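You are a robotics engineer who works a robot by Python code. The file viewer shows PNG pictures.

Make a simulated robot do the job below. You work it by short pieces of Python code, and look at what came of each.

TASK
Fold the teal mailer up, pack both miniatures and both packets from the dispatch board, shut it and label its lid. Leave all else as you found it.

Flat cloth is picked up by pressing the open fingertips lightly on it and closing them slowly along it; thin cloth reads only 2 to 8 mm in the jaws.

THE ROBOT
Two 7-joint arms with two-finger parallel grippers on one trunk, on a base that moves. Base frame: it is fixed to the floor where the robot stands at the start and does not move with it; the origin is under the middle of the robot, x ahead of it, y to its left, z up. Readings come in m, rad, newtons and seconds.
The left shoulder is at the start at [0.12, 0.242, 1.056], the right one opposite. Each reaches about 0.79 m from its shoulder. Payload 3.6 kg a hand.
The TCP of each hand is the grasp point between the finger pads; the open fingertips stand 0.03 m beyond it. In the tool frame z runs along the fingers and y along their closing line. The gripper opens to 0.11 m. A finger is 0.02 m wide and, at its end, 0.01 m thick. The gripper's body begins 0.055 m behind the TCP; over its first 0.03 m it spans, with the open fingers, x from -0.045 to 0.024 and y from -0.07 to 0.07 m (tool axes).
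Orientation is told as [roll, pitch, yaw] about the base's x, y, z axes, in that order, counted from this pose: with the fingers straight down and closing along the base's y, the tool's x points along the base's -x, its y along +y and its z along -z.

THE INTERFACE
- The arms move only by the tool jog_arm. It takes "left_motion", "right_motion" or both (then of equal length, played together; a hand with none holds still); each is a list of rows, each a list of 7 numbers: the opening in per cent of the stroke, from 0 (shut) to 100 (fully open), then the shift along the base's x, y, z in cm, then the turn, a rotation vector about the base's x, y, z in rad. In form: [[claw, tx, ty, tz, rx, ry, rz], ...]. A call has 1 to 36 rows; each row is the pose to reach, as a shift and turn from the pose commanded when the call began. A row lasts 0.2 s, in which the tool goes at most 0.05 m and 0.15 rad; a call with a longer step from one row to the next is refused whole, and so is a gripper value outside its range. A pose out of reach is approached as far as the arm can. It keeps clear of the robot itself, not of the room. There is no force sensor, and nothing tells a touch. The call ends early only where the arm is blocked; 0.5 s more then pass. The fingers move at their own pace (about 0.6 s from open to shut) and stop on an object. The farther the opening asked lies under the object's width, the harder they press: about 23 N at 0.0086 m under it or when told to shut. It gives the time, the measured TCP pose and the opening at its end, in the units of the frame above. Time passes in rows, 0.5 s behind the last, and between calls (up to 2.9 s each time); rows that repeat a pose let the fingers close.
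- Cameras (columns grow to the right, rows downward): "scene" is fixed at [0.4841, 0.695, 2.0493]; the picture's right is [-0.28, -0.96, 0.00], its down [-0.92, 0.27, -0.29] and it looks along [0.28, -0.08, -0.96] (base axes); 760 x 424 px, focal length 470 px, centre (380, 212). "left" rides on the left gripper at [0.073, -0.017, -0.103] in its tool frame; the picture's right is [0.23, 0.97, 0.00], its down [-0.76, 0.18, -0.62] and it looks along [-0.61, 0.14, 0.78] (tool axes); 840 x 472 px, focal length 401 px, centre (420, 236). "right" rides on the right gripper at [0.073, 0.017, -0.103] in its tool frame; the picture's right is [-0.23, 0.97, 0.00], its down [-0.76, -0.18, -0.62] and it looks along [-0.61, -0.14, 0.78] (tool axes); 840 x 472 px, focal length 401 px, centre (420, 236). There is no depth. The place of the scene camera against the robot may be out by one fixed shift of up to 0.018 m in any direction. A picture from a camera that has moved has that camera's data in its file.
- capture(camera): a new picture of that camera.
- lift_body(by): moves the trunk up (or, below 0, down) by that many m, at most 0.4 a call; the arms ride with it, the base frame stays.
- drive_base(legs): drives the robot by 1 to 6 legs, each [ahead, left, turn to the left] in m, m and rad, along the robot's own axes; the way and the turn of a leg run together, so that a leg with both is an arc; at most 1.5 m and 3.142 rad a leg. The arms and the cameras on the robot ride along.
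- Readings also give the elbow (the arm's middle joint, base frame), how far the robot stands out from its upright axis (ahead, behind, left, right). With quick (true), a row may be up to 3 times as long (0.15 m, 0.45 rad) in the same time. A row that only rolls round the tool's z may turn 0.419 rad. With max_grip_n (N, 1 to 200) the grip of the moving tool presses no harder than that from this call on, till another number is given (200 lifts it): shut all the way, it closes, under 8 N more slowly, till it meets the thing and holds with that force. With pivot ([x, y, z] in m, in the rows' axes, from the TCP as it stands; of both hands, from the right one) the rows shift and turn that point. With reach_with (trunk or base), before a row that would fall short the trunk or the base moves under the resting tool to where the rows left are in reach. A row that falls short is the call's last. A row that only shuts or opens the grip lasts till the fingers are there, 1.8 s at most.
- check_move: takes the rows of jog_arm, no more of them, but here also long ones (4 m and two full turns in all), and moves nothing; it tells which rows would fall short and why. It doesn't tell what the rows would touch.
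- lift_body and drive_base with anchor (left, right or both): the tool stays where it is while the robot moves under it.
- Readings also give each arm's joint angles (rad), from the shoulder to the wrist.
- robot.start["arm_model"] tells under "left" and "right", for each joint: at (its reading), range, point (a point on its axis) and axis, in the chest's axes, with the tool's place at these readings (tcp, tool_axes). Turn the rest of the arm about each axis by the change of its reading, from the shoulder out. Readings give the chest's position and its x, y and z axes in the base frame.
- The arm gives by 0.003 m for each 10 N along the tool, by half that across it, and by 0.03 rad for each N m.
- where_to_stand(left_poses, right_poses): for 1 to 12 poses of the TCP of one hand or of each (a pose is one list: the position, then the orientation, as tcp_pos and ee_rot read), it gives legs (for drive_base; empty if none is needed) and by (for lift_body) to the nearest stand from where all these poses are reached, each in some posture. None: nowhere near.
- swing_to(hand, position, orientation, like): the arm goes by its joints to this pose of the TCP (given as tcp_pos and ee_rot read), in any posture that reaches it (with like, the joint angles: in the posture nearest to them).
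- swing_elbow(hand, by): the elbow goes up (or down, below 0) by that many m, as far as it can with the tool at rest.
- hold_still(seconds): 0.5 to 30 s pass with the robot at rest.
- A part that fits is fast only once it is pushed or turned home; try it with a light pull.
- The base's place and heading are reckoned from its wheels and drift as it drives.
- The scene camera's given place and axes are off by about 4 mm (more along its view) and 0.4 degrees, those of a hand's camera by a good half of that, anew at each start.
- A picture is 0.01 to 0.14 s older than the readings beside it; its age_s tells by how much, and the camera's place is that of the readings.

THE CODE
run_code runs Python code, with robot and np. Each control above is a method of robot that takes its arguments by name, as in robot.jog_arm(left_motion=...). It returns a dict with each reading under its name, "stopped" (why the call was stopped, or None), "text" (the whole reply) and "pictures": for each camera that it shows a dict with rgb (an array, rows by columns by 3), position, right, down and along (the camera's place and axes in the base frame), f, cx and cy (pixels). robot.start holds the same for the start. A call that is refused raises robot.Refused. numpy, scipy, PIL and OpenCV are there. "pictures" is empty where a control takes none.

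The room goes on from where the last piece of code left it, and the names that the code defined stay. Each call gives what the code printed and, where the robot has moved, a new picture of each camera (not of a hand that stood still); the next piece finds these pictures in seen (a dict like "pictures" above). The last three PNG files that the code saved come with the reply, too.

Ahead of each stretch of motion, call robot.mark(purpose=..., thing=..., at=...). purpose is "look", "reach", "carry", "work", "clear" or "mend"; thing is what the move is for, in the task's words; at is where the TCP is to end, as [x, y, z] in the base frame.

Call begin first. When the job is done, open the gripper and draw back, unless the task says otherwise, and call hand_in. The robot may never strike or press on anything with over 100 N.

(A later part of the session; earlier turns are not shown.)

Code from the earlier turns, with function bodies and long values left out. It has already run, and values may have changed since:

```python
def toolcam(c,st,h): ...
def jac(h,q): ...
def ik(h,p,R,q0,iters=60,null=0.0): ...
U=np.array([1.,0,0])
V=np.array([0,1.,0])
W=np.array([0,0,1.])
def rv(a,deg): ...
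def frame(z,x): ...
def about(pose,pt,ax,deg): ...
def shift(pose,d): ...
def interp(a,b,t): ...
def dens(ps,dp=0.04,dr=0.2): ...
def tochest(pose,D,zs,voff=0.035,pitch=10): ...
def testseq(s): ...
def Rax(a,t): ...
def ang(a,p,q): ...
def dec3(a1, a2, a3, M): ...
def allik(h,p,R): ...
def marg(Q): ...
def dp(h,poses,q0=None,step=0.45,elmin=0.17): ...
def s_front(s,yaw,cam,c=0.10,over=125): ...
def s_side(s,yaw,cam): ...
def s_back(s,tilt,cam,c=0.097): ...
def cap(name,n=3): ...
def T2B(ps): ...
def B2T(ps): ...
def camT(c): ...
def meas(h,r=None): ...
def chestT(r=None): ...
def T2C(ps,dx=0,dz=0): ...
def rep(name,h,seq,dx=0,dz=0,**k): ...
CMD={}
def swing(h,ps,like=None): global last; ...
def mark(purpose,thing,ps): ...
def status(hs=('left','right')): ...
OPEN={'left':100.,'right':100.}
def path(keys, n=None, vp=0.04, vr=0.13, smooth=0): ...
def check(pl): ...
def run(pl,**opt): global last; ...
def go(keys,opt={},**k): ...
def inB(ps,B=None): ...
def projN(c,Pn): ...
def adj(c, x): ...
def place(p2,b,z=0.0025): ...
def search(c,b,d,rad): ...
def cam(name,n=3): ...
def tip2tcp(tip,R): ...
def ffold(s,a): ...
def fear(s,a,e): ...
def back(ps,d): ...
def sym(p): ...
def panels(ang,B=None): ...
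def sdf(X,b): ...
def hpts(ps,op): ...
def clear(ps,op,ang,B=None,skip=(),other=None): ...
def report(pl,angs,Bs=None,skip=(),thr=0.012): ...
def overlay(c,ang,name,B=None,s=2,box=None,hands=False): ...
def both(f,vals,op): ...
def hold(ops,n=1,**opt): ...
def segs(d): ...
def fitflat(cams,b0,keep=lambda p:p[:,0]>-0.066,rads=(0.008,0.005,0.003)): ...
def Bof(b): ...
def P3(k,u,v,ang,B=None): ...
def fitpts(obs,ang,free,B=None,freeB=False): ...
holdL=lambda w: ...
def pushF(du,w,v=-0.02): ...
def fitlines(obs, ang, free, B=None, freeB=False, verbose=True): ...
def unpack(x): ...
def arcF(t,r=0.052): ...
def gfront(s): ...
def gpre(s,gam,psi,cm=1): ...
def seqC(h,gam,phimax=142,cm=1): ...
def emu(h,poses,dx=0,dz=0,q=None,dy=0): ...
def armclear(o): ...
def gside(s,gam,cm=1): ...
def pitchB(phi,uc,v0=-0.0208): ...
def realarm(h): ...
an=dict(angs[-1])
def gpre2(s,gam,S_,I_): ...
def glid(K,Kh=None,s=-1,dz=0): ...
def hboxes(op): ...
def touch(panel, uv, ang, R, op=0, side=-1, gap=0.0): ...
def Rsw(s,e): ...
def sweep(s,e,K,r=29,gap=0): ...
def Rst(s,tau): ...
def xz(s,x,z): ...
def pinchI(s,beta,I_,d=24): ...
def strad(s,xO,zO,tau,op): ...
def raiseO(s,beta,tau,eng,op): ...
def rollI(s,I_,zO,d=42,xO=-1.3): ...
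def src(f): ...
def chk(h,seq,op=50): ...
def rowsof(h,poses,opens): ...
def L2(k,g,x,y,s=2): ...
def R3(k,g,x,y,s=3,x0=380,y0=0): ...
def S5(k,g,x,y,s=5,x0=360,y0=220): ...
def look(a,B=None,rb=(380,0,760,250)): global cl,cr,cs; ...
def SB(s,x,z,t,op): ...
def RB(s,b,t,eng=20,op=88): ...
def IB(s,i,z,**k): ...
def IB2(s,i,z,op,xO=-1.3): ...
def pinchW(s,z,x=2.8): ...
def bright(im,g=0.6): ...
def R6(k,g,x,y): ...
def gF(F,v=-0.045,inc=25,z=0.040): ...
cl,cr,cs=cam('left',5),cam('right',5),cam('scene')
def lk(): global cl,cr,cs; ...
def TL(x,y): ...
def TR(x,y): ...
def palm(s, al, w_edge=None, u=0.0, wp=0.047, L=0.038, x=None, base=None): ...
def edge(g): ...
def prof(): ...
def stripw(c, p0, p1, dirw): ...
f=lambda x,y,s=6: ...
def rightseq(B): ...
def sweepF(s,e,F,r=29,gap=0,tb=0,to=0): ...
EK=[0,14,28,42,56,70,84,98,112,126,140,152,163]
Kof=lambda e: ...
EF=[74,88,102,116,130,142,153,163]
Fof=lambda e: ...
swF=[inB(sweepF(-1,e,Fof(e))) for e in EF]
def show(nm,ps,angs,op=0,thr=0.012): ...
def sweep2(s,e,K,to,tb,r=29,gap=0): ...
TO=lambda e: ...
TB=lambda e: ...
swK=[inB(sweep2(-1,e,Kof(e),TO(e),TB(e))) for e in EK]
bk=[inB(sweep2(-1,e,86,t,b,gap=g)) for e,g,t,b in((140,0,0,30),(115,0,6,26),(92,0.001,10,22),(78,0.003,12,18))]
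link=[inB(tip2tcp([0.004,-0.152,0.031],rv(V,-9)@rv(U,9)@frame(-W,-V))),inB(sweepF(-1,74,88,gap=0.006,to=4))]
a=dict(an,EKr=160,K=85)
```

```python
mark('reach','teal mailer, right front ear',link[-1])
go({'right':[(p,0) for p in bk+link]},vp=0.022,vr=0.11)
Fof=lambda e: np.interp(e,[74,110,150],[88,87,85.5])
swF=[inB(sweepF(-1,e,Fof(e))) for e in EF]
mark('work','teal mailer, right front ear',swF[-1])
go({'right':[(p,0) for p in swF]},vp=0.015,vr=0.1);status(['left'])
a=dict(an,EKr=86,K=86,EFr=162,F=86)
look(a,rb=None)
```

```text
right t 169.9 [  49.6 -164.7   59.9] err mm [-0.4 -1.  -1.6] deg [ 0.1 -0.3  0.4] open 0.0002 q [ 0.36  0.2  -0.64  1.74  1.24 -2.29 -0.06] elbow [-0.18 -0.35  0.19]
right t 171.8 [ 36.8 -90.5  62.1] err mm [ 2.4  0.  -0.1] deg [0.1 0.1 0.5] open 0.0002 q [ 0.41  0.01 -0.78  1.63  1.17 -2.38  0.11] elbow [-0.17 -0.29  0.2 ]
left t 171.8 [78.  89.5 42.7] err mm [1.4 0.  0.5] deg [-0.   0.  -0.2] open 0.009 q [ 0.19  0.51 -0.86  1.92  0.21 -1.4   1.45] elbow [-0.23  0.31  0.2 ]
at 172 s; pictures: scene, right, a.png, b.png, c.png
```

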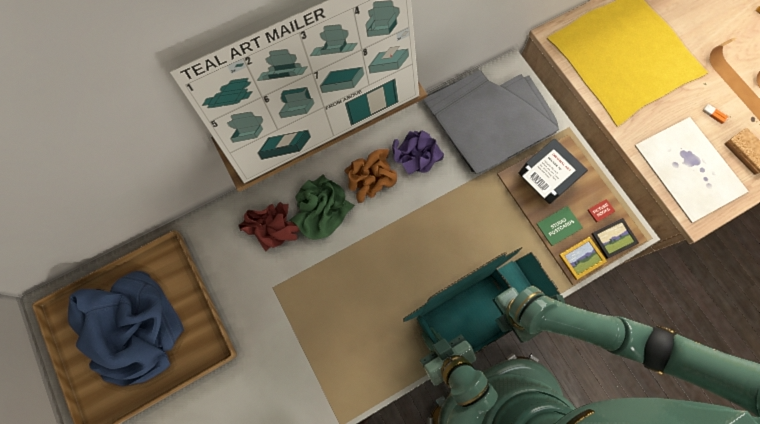

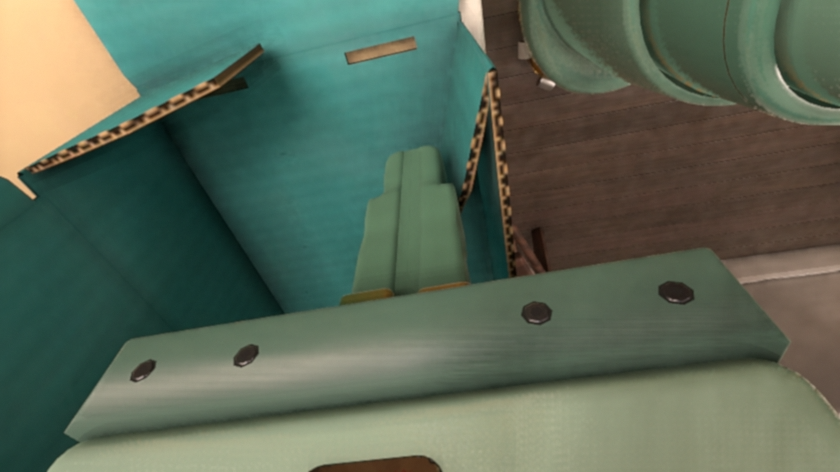

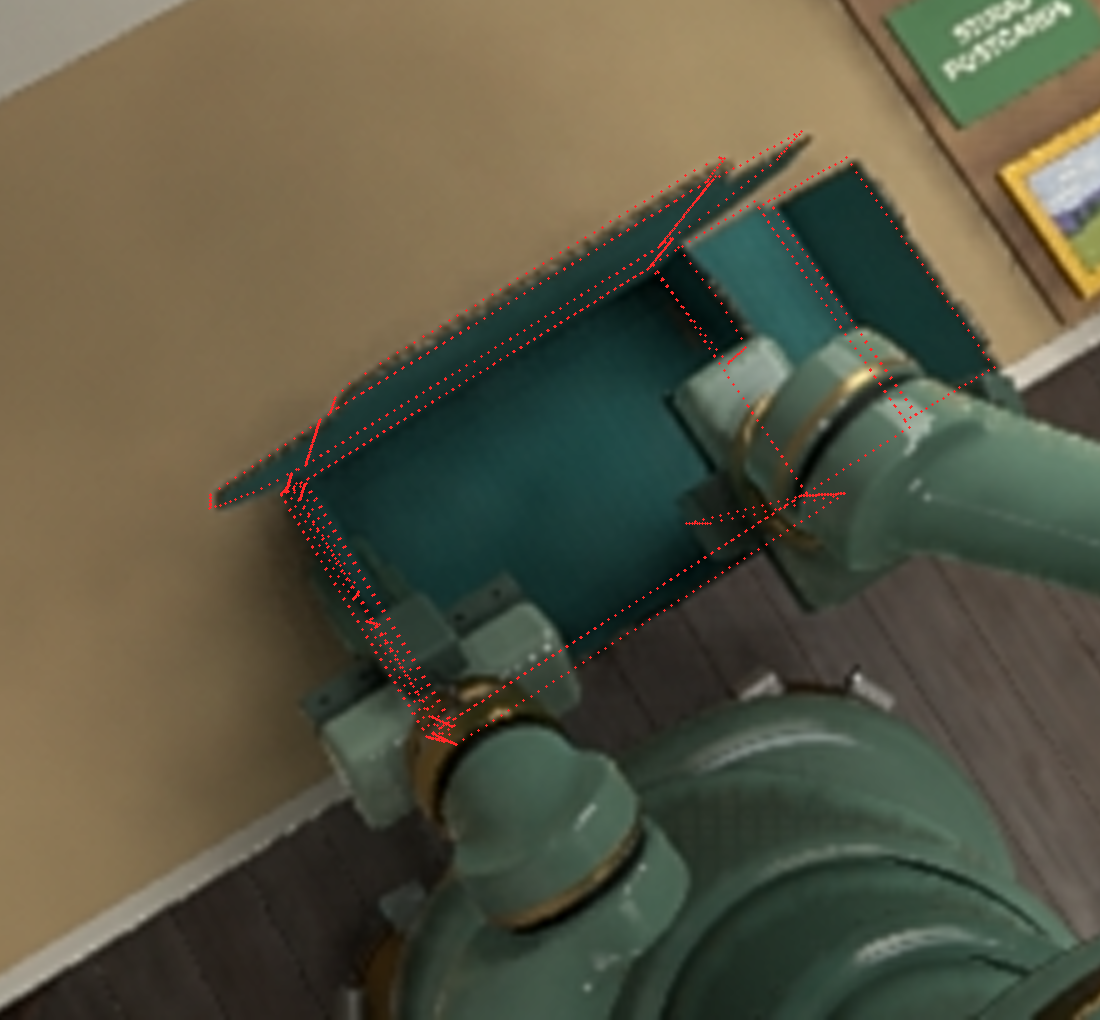

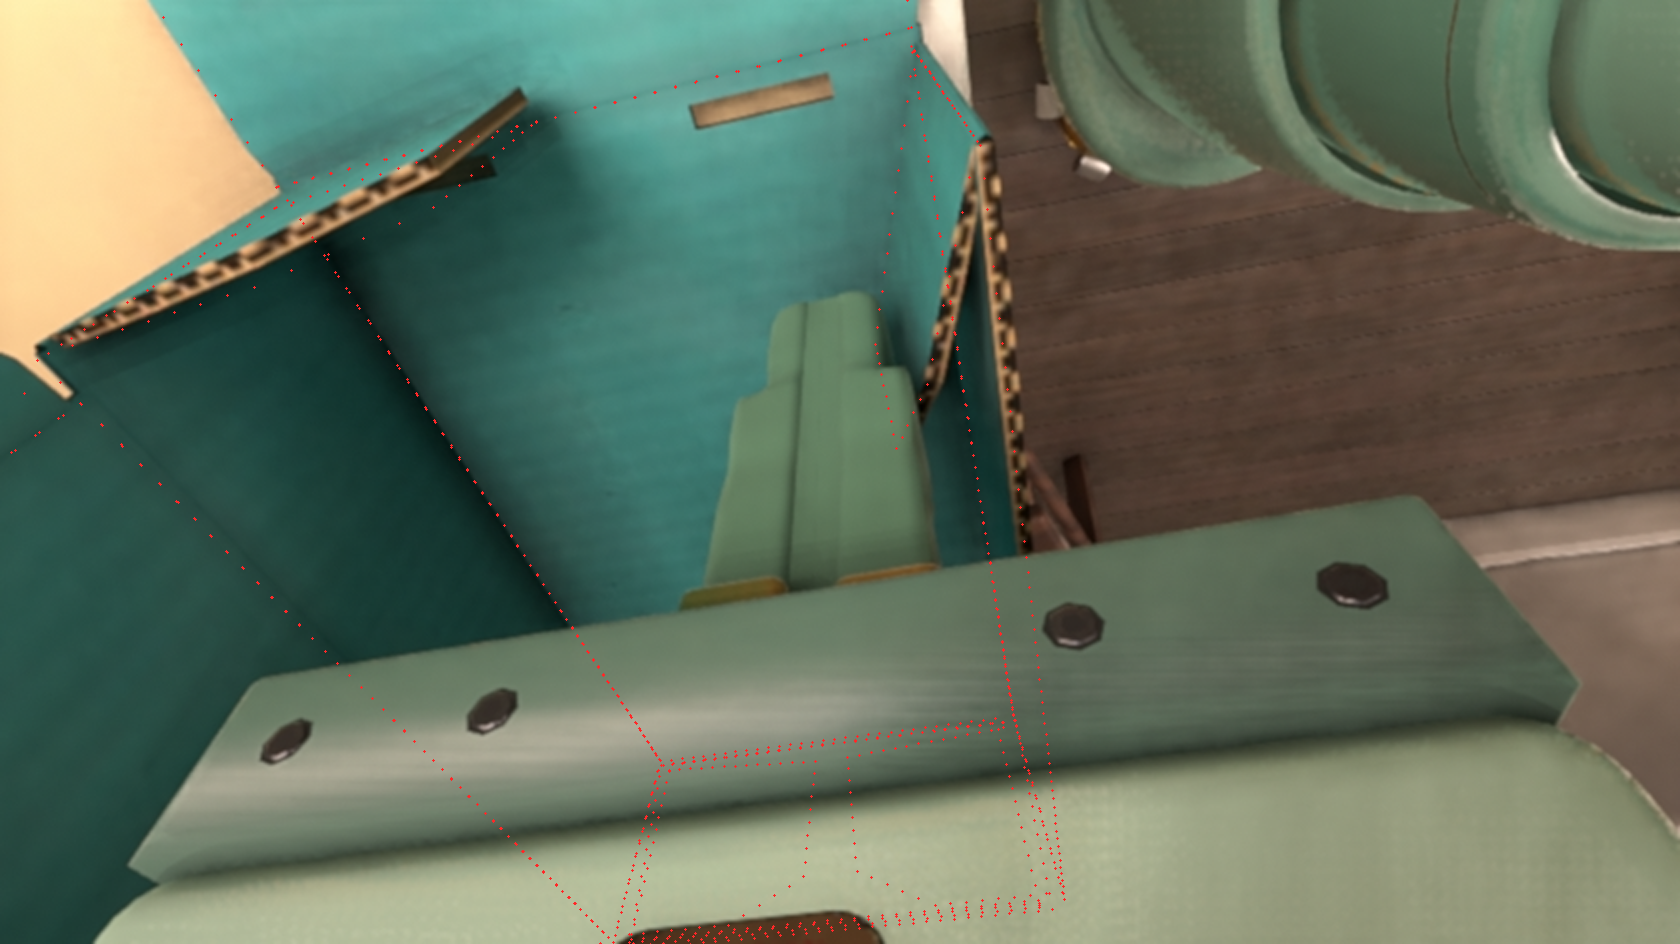

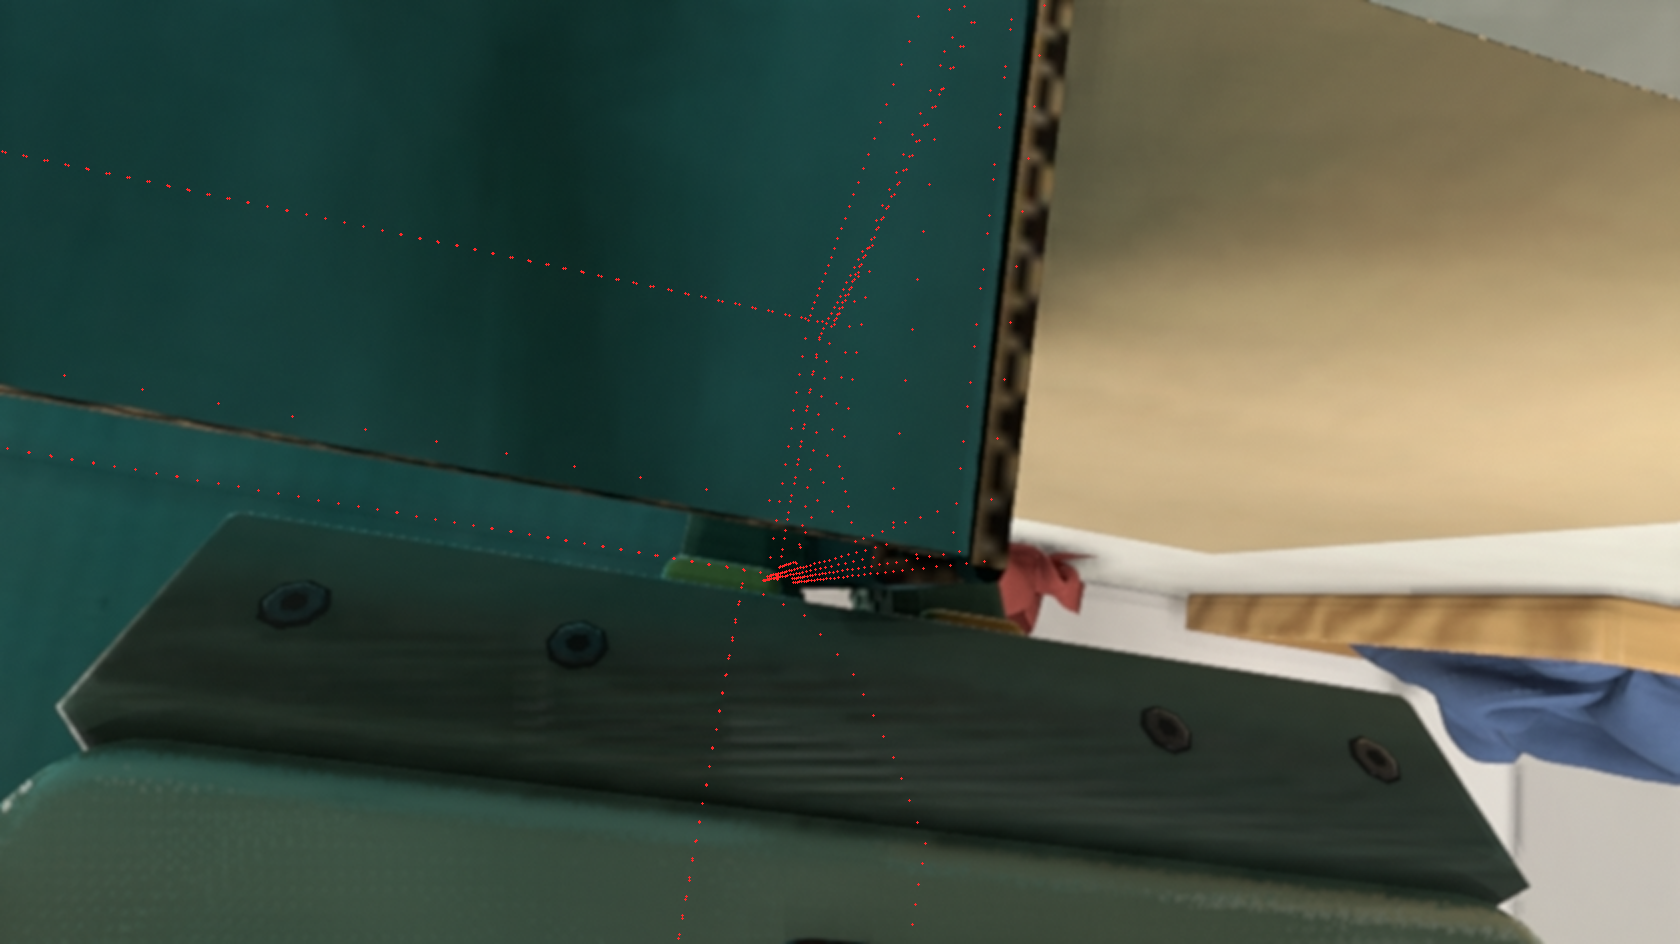

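```python
an.update(EKr=83,EFr=85,K=86,F=87,Ir=63);U0=0.0
B0=Bof([0.0735,-0.0195,np.radians(1.0)]);B1=Bof([0.0985,-0.0195,np.radians(1.0)])
pI=inB(pinchI(-1,0,63),B1)
k1=shift(inB(sweepF(-1,135,86),B0),[0,0,0.014]);k2=shift(inB(sweepF(-1,112,86),B0),[0.002,0,0.040]);k2=(k2[0],interp(k2,pI,0.12)[1])
mid=(np.array([0.085,-0.185,0.125]),interp(k2,pI,0.6)[1])
pl=path({'right':[(k1,0),(k2,0),(mid,12),(back(pI,0.055),22),(back(pI,0.033),22)]},vp=0.025,vr=0.135)
n=len(pl['right'][0]);l0=CMD['left']
tt=np.clip((np.arange(n)-4)/6,0,1);tt=tt*tt*(3-2*tt)
Bs=[(B0[0]*(1-t)+B1[0]*t,B1[1]) for t in tt]
report(pl,an,Bs)
pl['left']=([shift(l0,[0.025*t,0,0]) for t in tt],[0]*n)
check(pl)
```

```text
right 16 {'EFr': (7.9, 'tip+', 2), 'Dr': (11.8, 'body', 5), 'Ir': (11.0, 'tip-', 15)}
every row is in reach
at 172 s; pictures: scene
```

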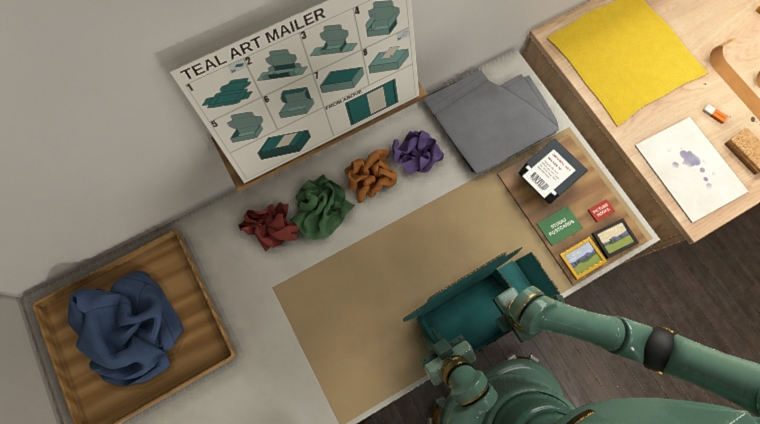

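```python
mark('reach','teal mailer, right inner wall',pI)
run(pl);BX=B1
look(an,rb=None)
```

```text
right t 175.9 [ 103.9 -240.8   77.2] err mm [ 1.5  0.8 -1.6] deg [ 0.  -0.2 -0.1] open 0.0233 q [ 0.36  0.3  -0.26  1.6   1.52 -2.07  1.03] elbow [-0.18 -0.39  0.2 ]
left t 175.9 [102.1  90.7  42.2] err mm [0.6 1.2 0. ] deg [-0.1 -0.   0.2] open 0.009 q [ 0.24  0.48 -0.85  1.85  0.24 -1.38  1.42] elbow [-0.22  0.3   0.2 ]
at 176 s; pictures: scene, right, left, a.png, b.png, c.png
```

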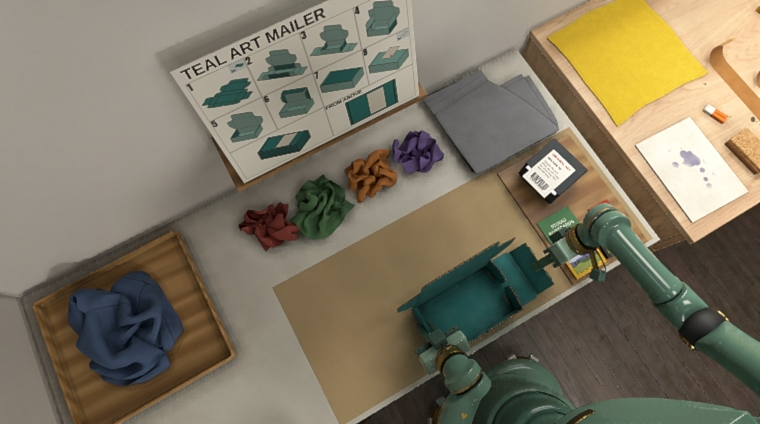

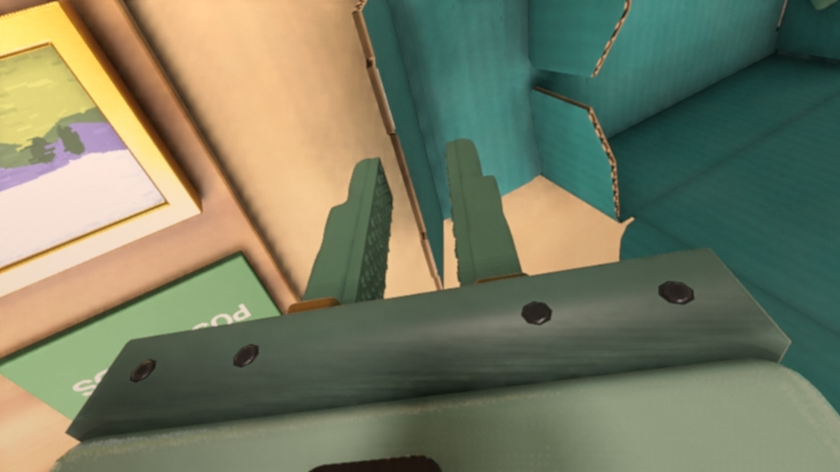

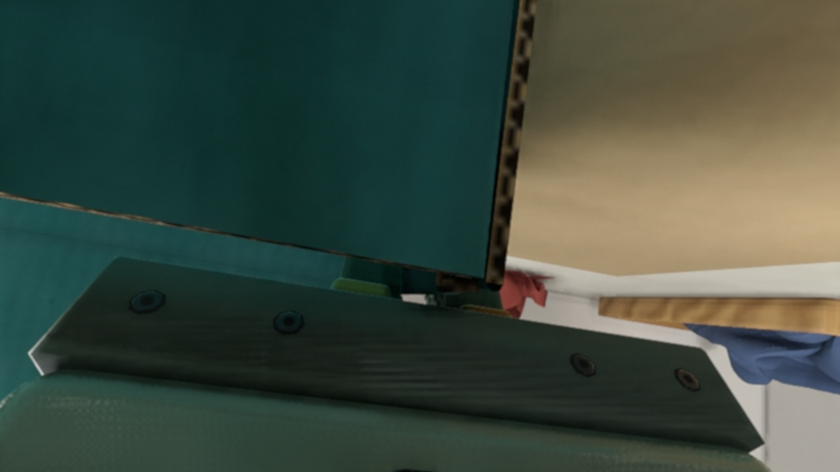

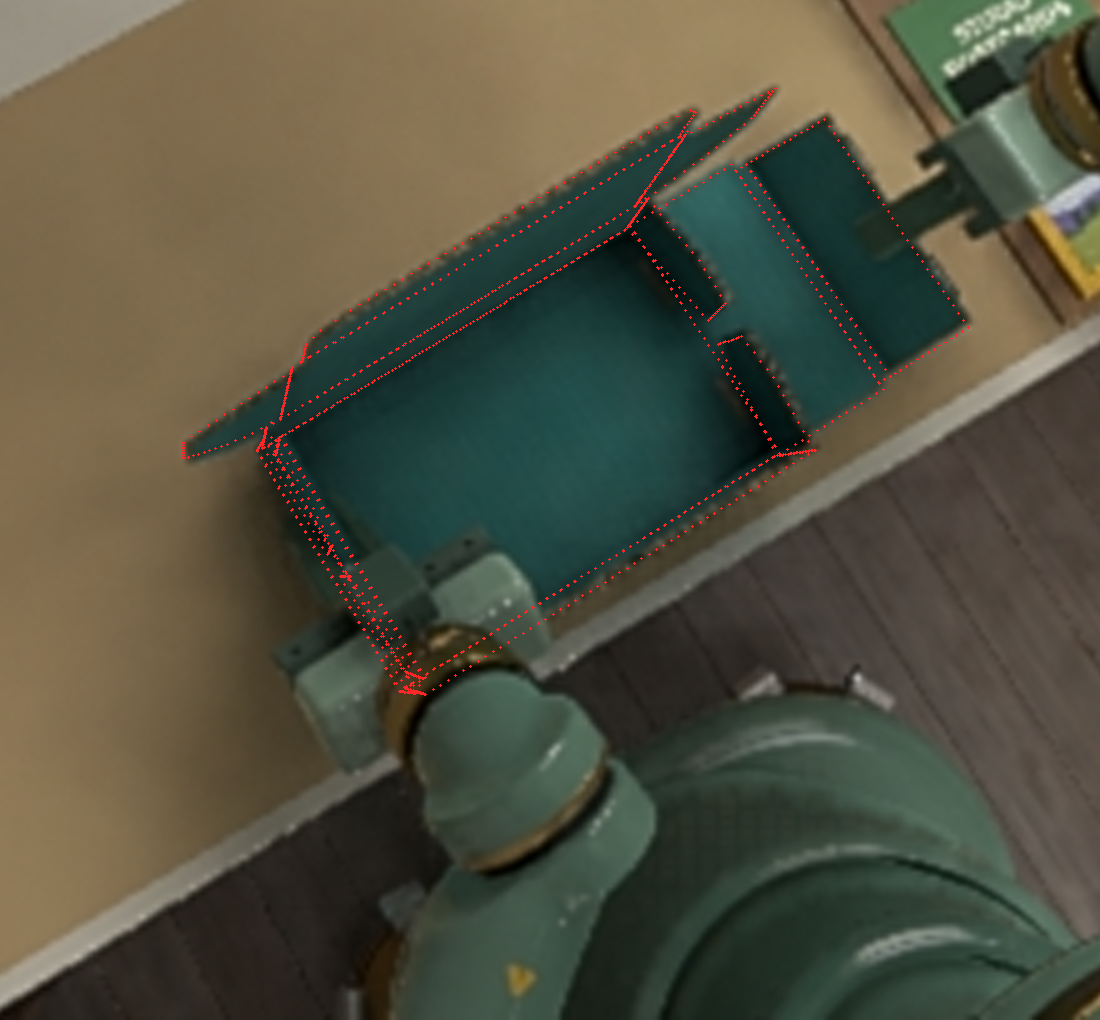

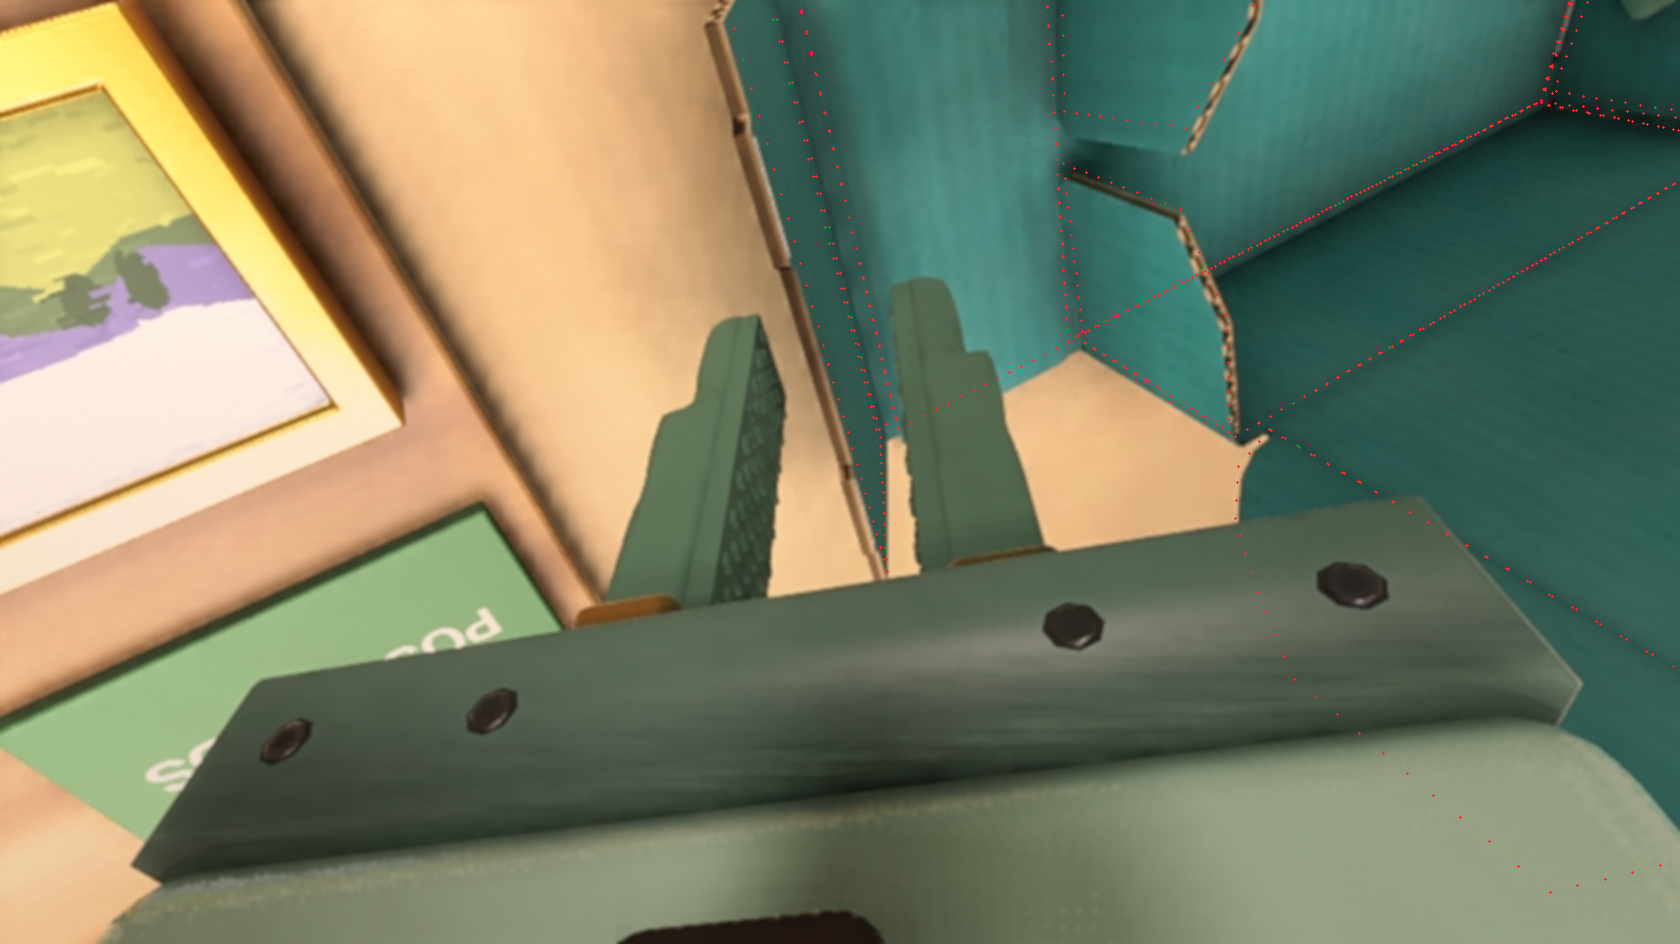

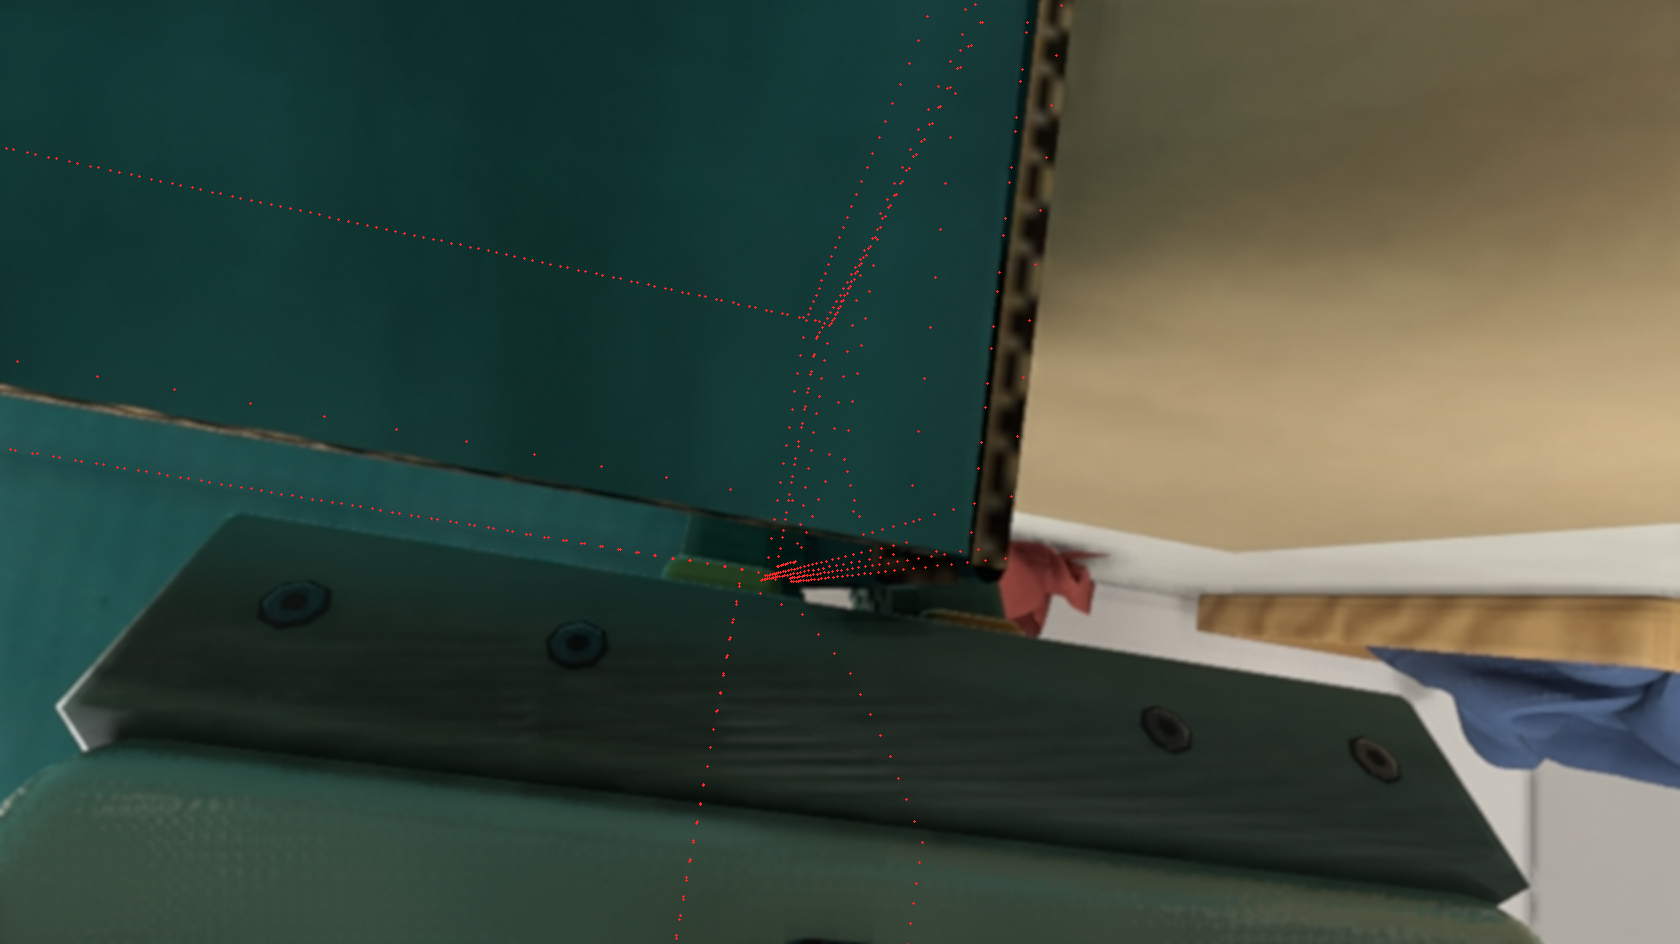

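```python
crA=cr;csA=cs
def R2(k,g,x,y,s=2): return (cr,k,g,x/s,y/s)
o=[R2('base',(66.5,-112.6),1082,348),R2('K',(129.7,-110),1240,443),R2('EKr',(70.5,-171),1068,174),R2('EKr',(111,-171),1181,215),R2('EFr',(-111,-171),1187,152),R2('Ir',(-60.1,-244.6),714,25),R2('Or',(67,-176.8),903,436),R2('Ir',((-60.1,-244.6),(60.1,-244.6)),815,365),
S5('F',(-129.7,-110),812,447),S5('Ir',(-60.1,-244.6),970,323),S5('Ir',(60.1,-244.6),830,117),S5('Dl',(252.5,102),291,380)][:-1]
a2,B2=fitlines(o,an,['K','EKr','EFr','F','Ir'],BX,True)
BX=B2;an.update(a2)
pI=inB(pinchI(-1,0,an['Ir']))
liftR=[(inB(pinchI(-1,b,i)),0) for b,i in((10,60),(20,58),(30,55),(40,50),(49,46),(57,42))]
report(path({'right':[(pI,22)]}),an)
for b,i in((30,55),(57,42)): show('l',[inB(pinchI(-1,b,i))],[dict(an,Or=b,Ir=i)],op=2,thr=0.02)
chk('right',[pI]+[k[0] for k in liftR],0)
```

```text
{'K': 87.5, 'EKr': 83.1, 'EFr': 85.0, 'F': 89.1, 'Ir': 58.1} [103.5 -17.2   0. ] 0.54 [-4.   0.6  0.2 -1.1 -0.4 -0.1  0.7  0.6 -0.4 -1.3  0.7  0.   1.1 -0.2 -1.  -1.9 -1.2 -0.9 -0.4 -1.3 -0.9]
right 3 {'Ir': (8.0, 'tip-', 0), 'table': (10.0, 'tip-', 2)}
l [ 105. -195.   90.] {'Ir': (-0.0, 'tip-')}
l [ 105. -159.  113.] {'Ir': (-0.0, 'fin-')}
every row is in reach
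at 176 s; pictures: scene
```

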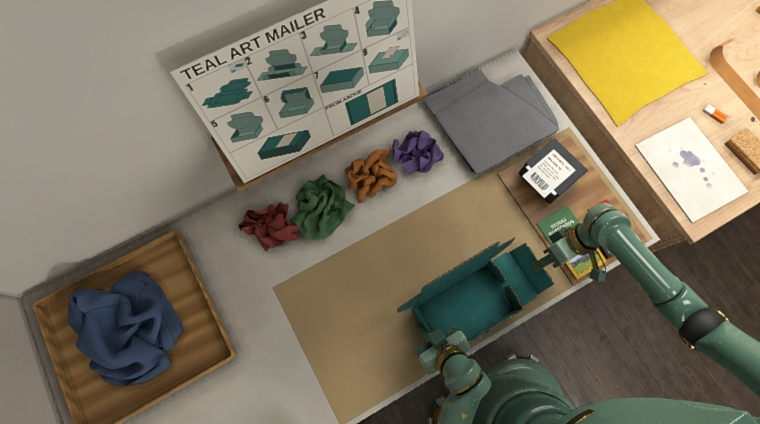

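```python
BX=Bof([0.1025,-0.018,np.radians(0.7)]);an['Ir']=59
pI=inB(pinchI(-1,0,59))
liftR=[(inB(pinchI(-1,b,i)),0) for b,i in((10,59),(20,58),(30,55),(40,51),(49,47),(58,43))]
go({'right':[(back(pI,0.018),22),(pI,22)]},vp=0.02)
hold({'right':0})
mark('work','teal mailer, right side wall',liftR[-1][0])
go({'right':liftR},vp=0.013,vr=0.1);status(['left'])
look(dict(an,Or=58,Ir=43),rb=None)
```

```text
right t 177.0 [ 105.5 -229.3   45.9] err mm [ 0.5 -0.9 -1.7] deg [ 0.2 -0.1  0.2] open 0.0233 q [ 0.34  0.24 -0.24  1.48  1.46 -1.94  0.86] elbow [-0.18 -0.38  0.2 ]
right t 177.5 [ 106.6 -229.4   46. ] err mm [ 1.6 -1.  -1.6] deg [ 0.2 -0.1  0.2] open 0.0025 q [ 0.34  0.25 -0.23  1.48  1.46 -1.94  0.86] elbow [-0.18 -0.38  0.19]
right t 180.5 [ 104.5 -157.8  113.1] err mm [ 0.3 -0.4 -0.6] deg [-0.1  0.1  0.5] open 0.0025 q [ 0.64  0.07 -0.74  1.53  1.51 -2.76  1.91] elbow [-0.11 -0.31  0.23]
left t 180.5 [101.9  91.2  42. ] err mm [ 0.4  1.7 -0.2] deg [-0.2 -0.1  0.3] open 0.009 q [ 0.24  0.49 -0.86  1.85  0.24 -1.38  1.43] elbow [-0.22  0.3   0.2 ]
at 180 s; pictures: scene, right, a.png, b.png, c.png
```

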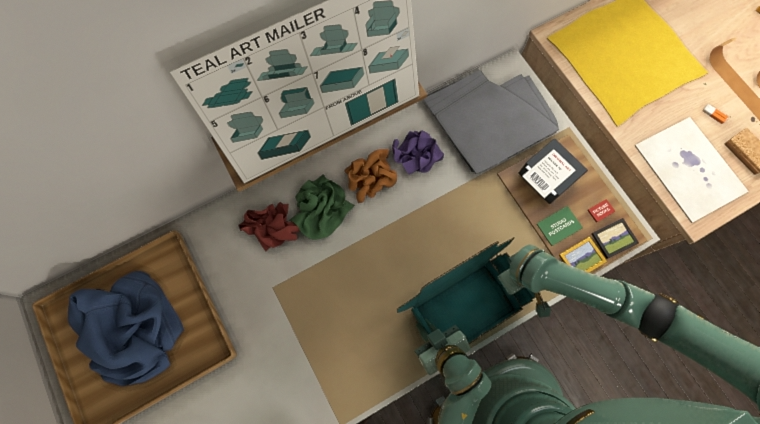

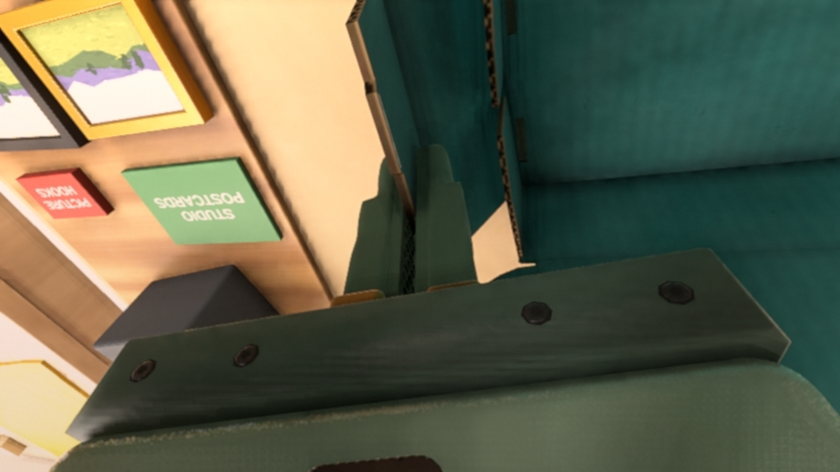

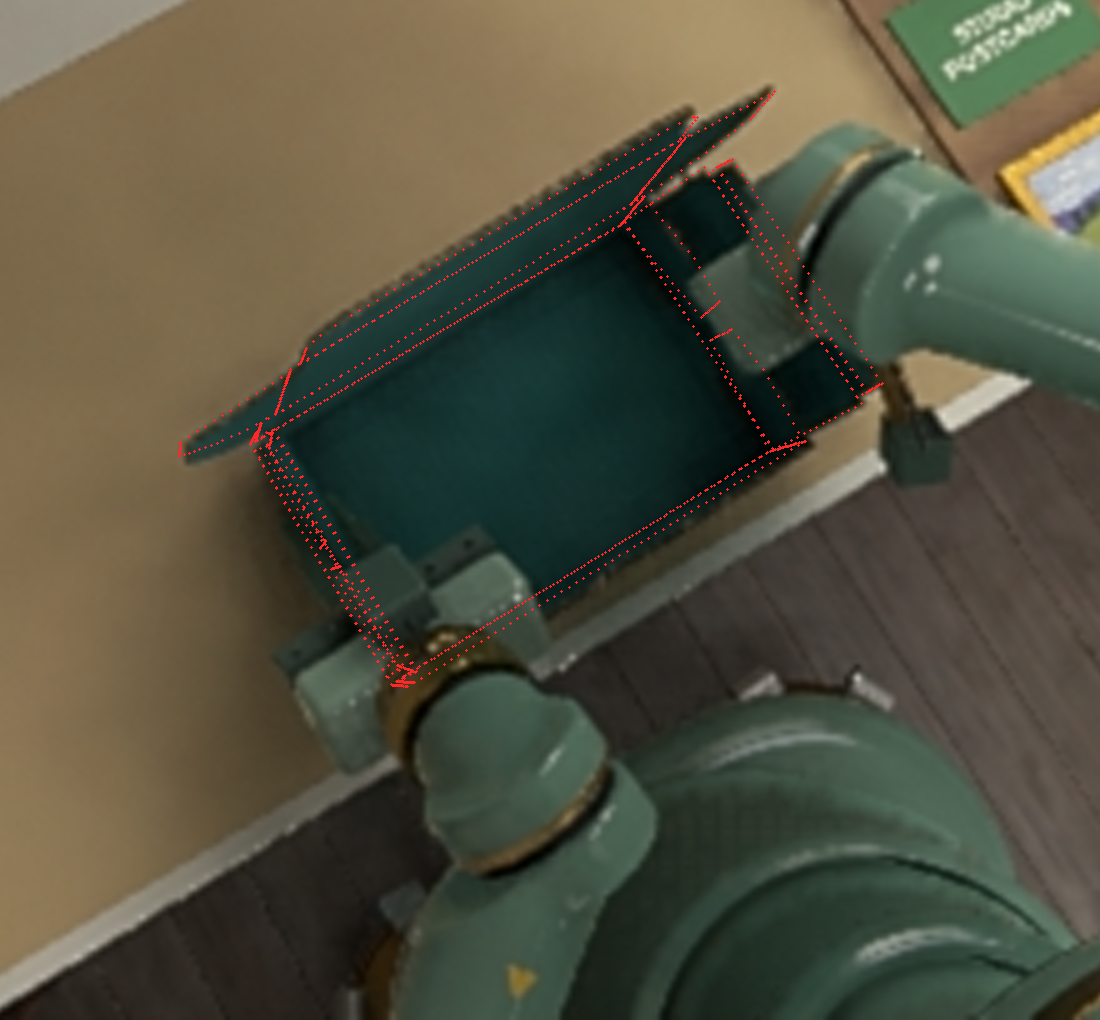

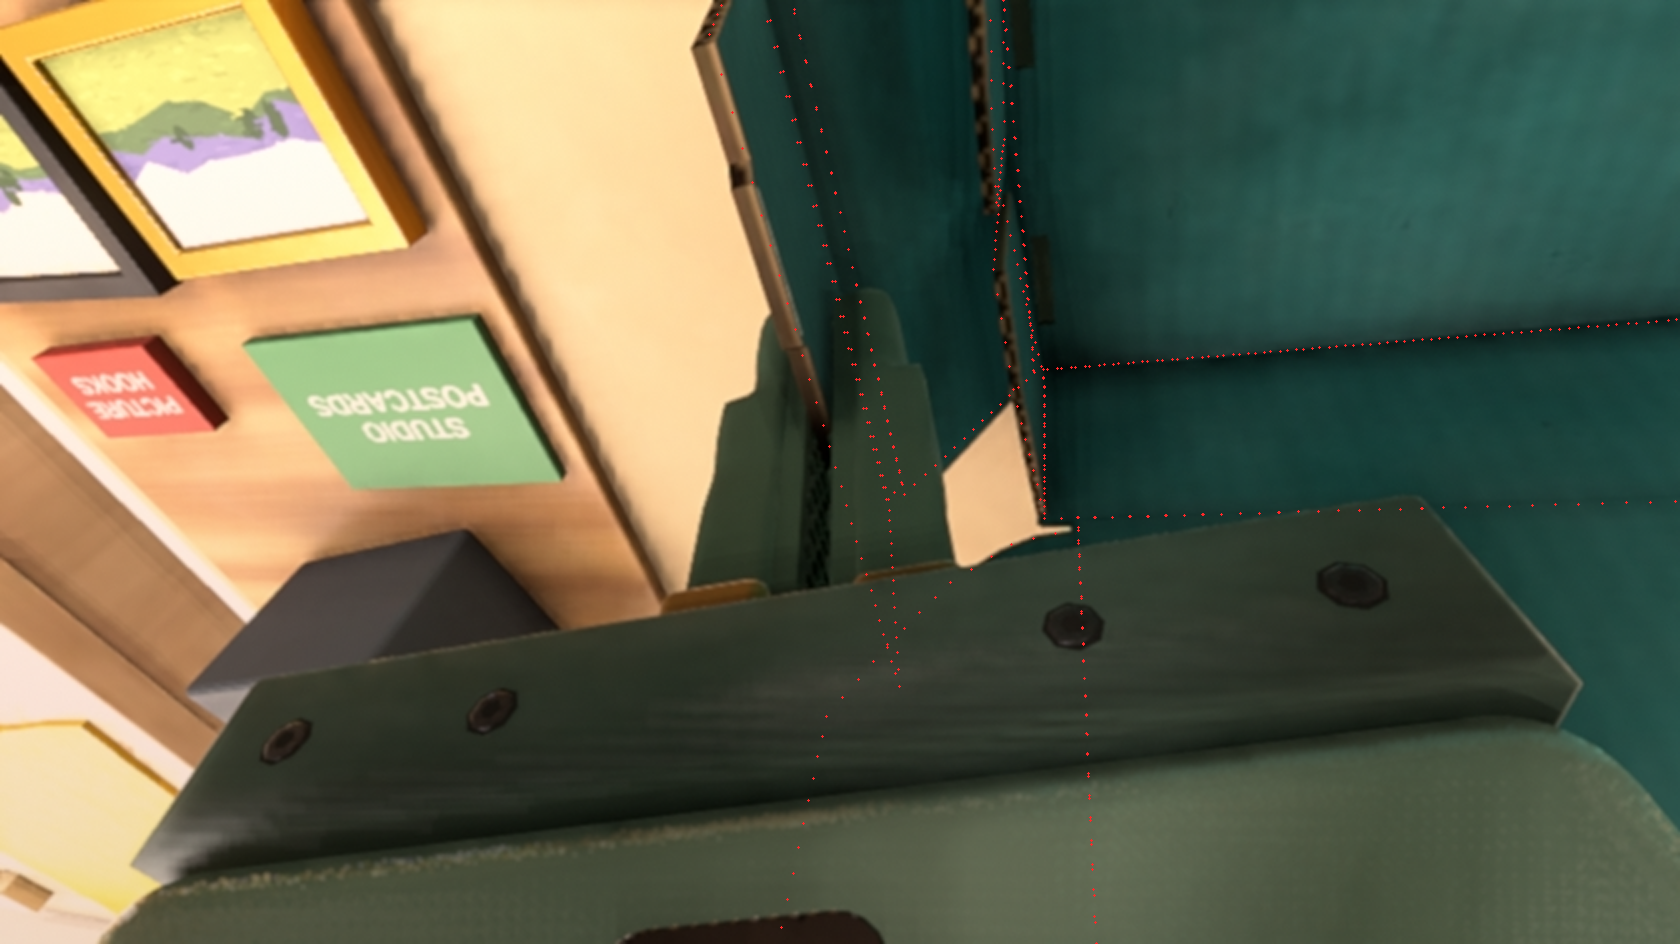

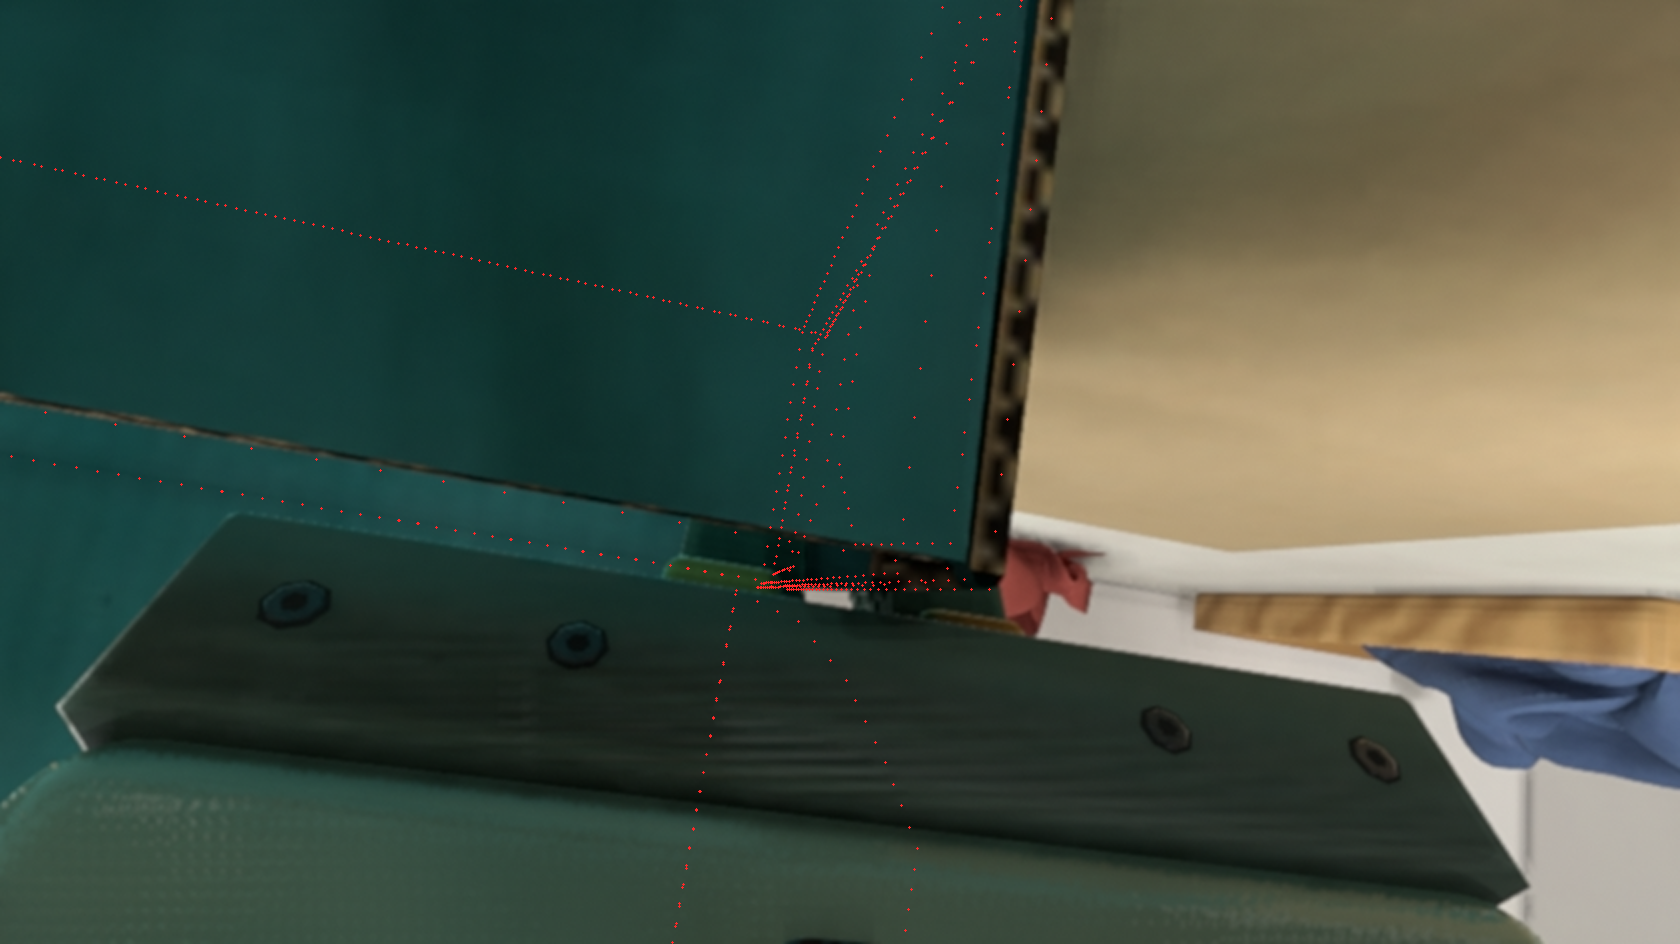

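```python
crB=cr;csB=cs
s=-1
p44=inB(pinchI(s,41,50))
pa=path({'right':[(inB(pinchI(s,49,47)),0),(p44,0)]},vp=0.015,vr=0.1)
sv=(CMD['right'],OPEN['right']);CMD['right']=p44;OPEN['right']=22
pb=path({'right':[SB(s,-68,64,5,55),SB(s,-71,54,12,86),SB(s,-72,32,23,92),SB(s,-65,18,33,92)]},vp=0.014,vr=0.1,n=8)
CMD['right'],OPEN['right']=sv
plT={'right':(pa['right'][0]+[p44]+pb['right'][0],pa['right'][1]+[22]+pb['right'][1])}
a=dict(an,Or=25,Ir=56)
report(pb,a)
mark('reach','teal mailer, right side wall',plT['right'][0][-1])
run(plT)
look(a,rb=None)
```

```text
right 8 {'Ir': (-5.7, 'tip-', 0), 'Sr': (5.1, 'tip-', 5), 'Or': (9.3, 'tip-', 6)}
right t 183.6 [ 104.7 -172.6   69.4] err mm [ 0.3  0.7 -0.1] deg [-0.1 -0.3  0.2] open 0.0911 q [ 0.39  0.24 -0.39  1.54  1.47 -1.86  0.99] elbow [-0.17 -0.38  0.2 ]
at 184 s; pictures: scene, right, a.png, b.png, c.png
```

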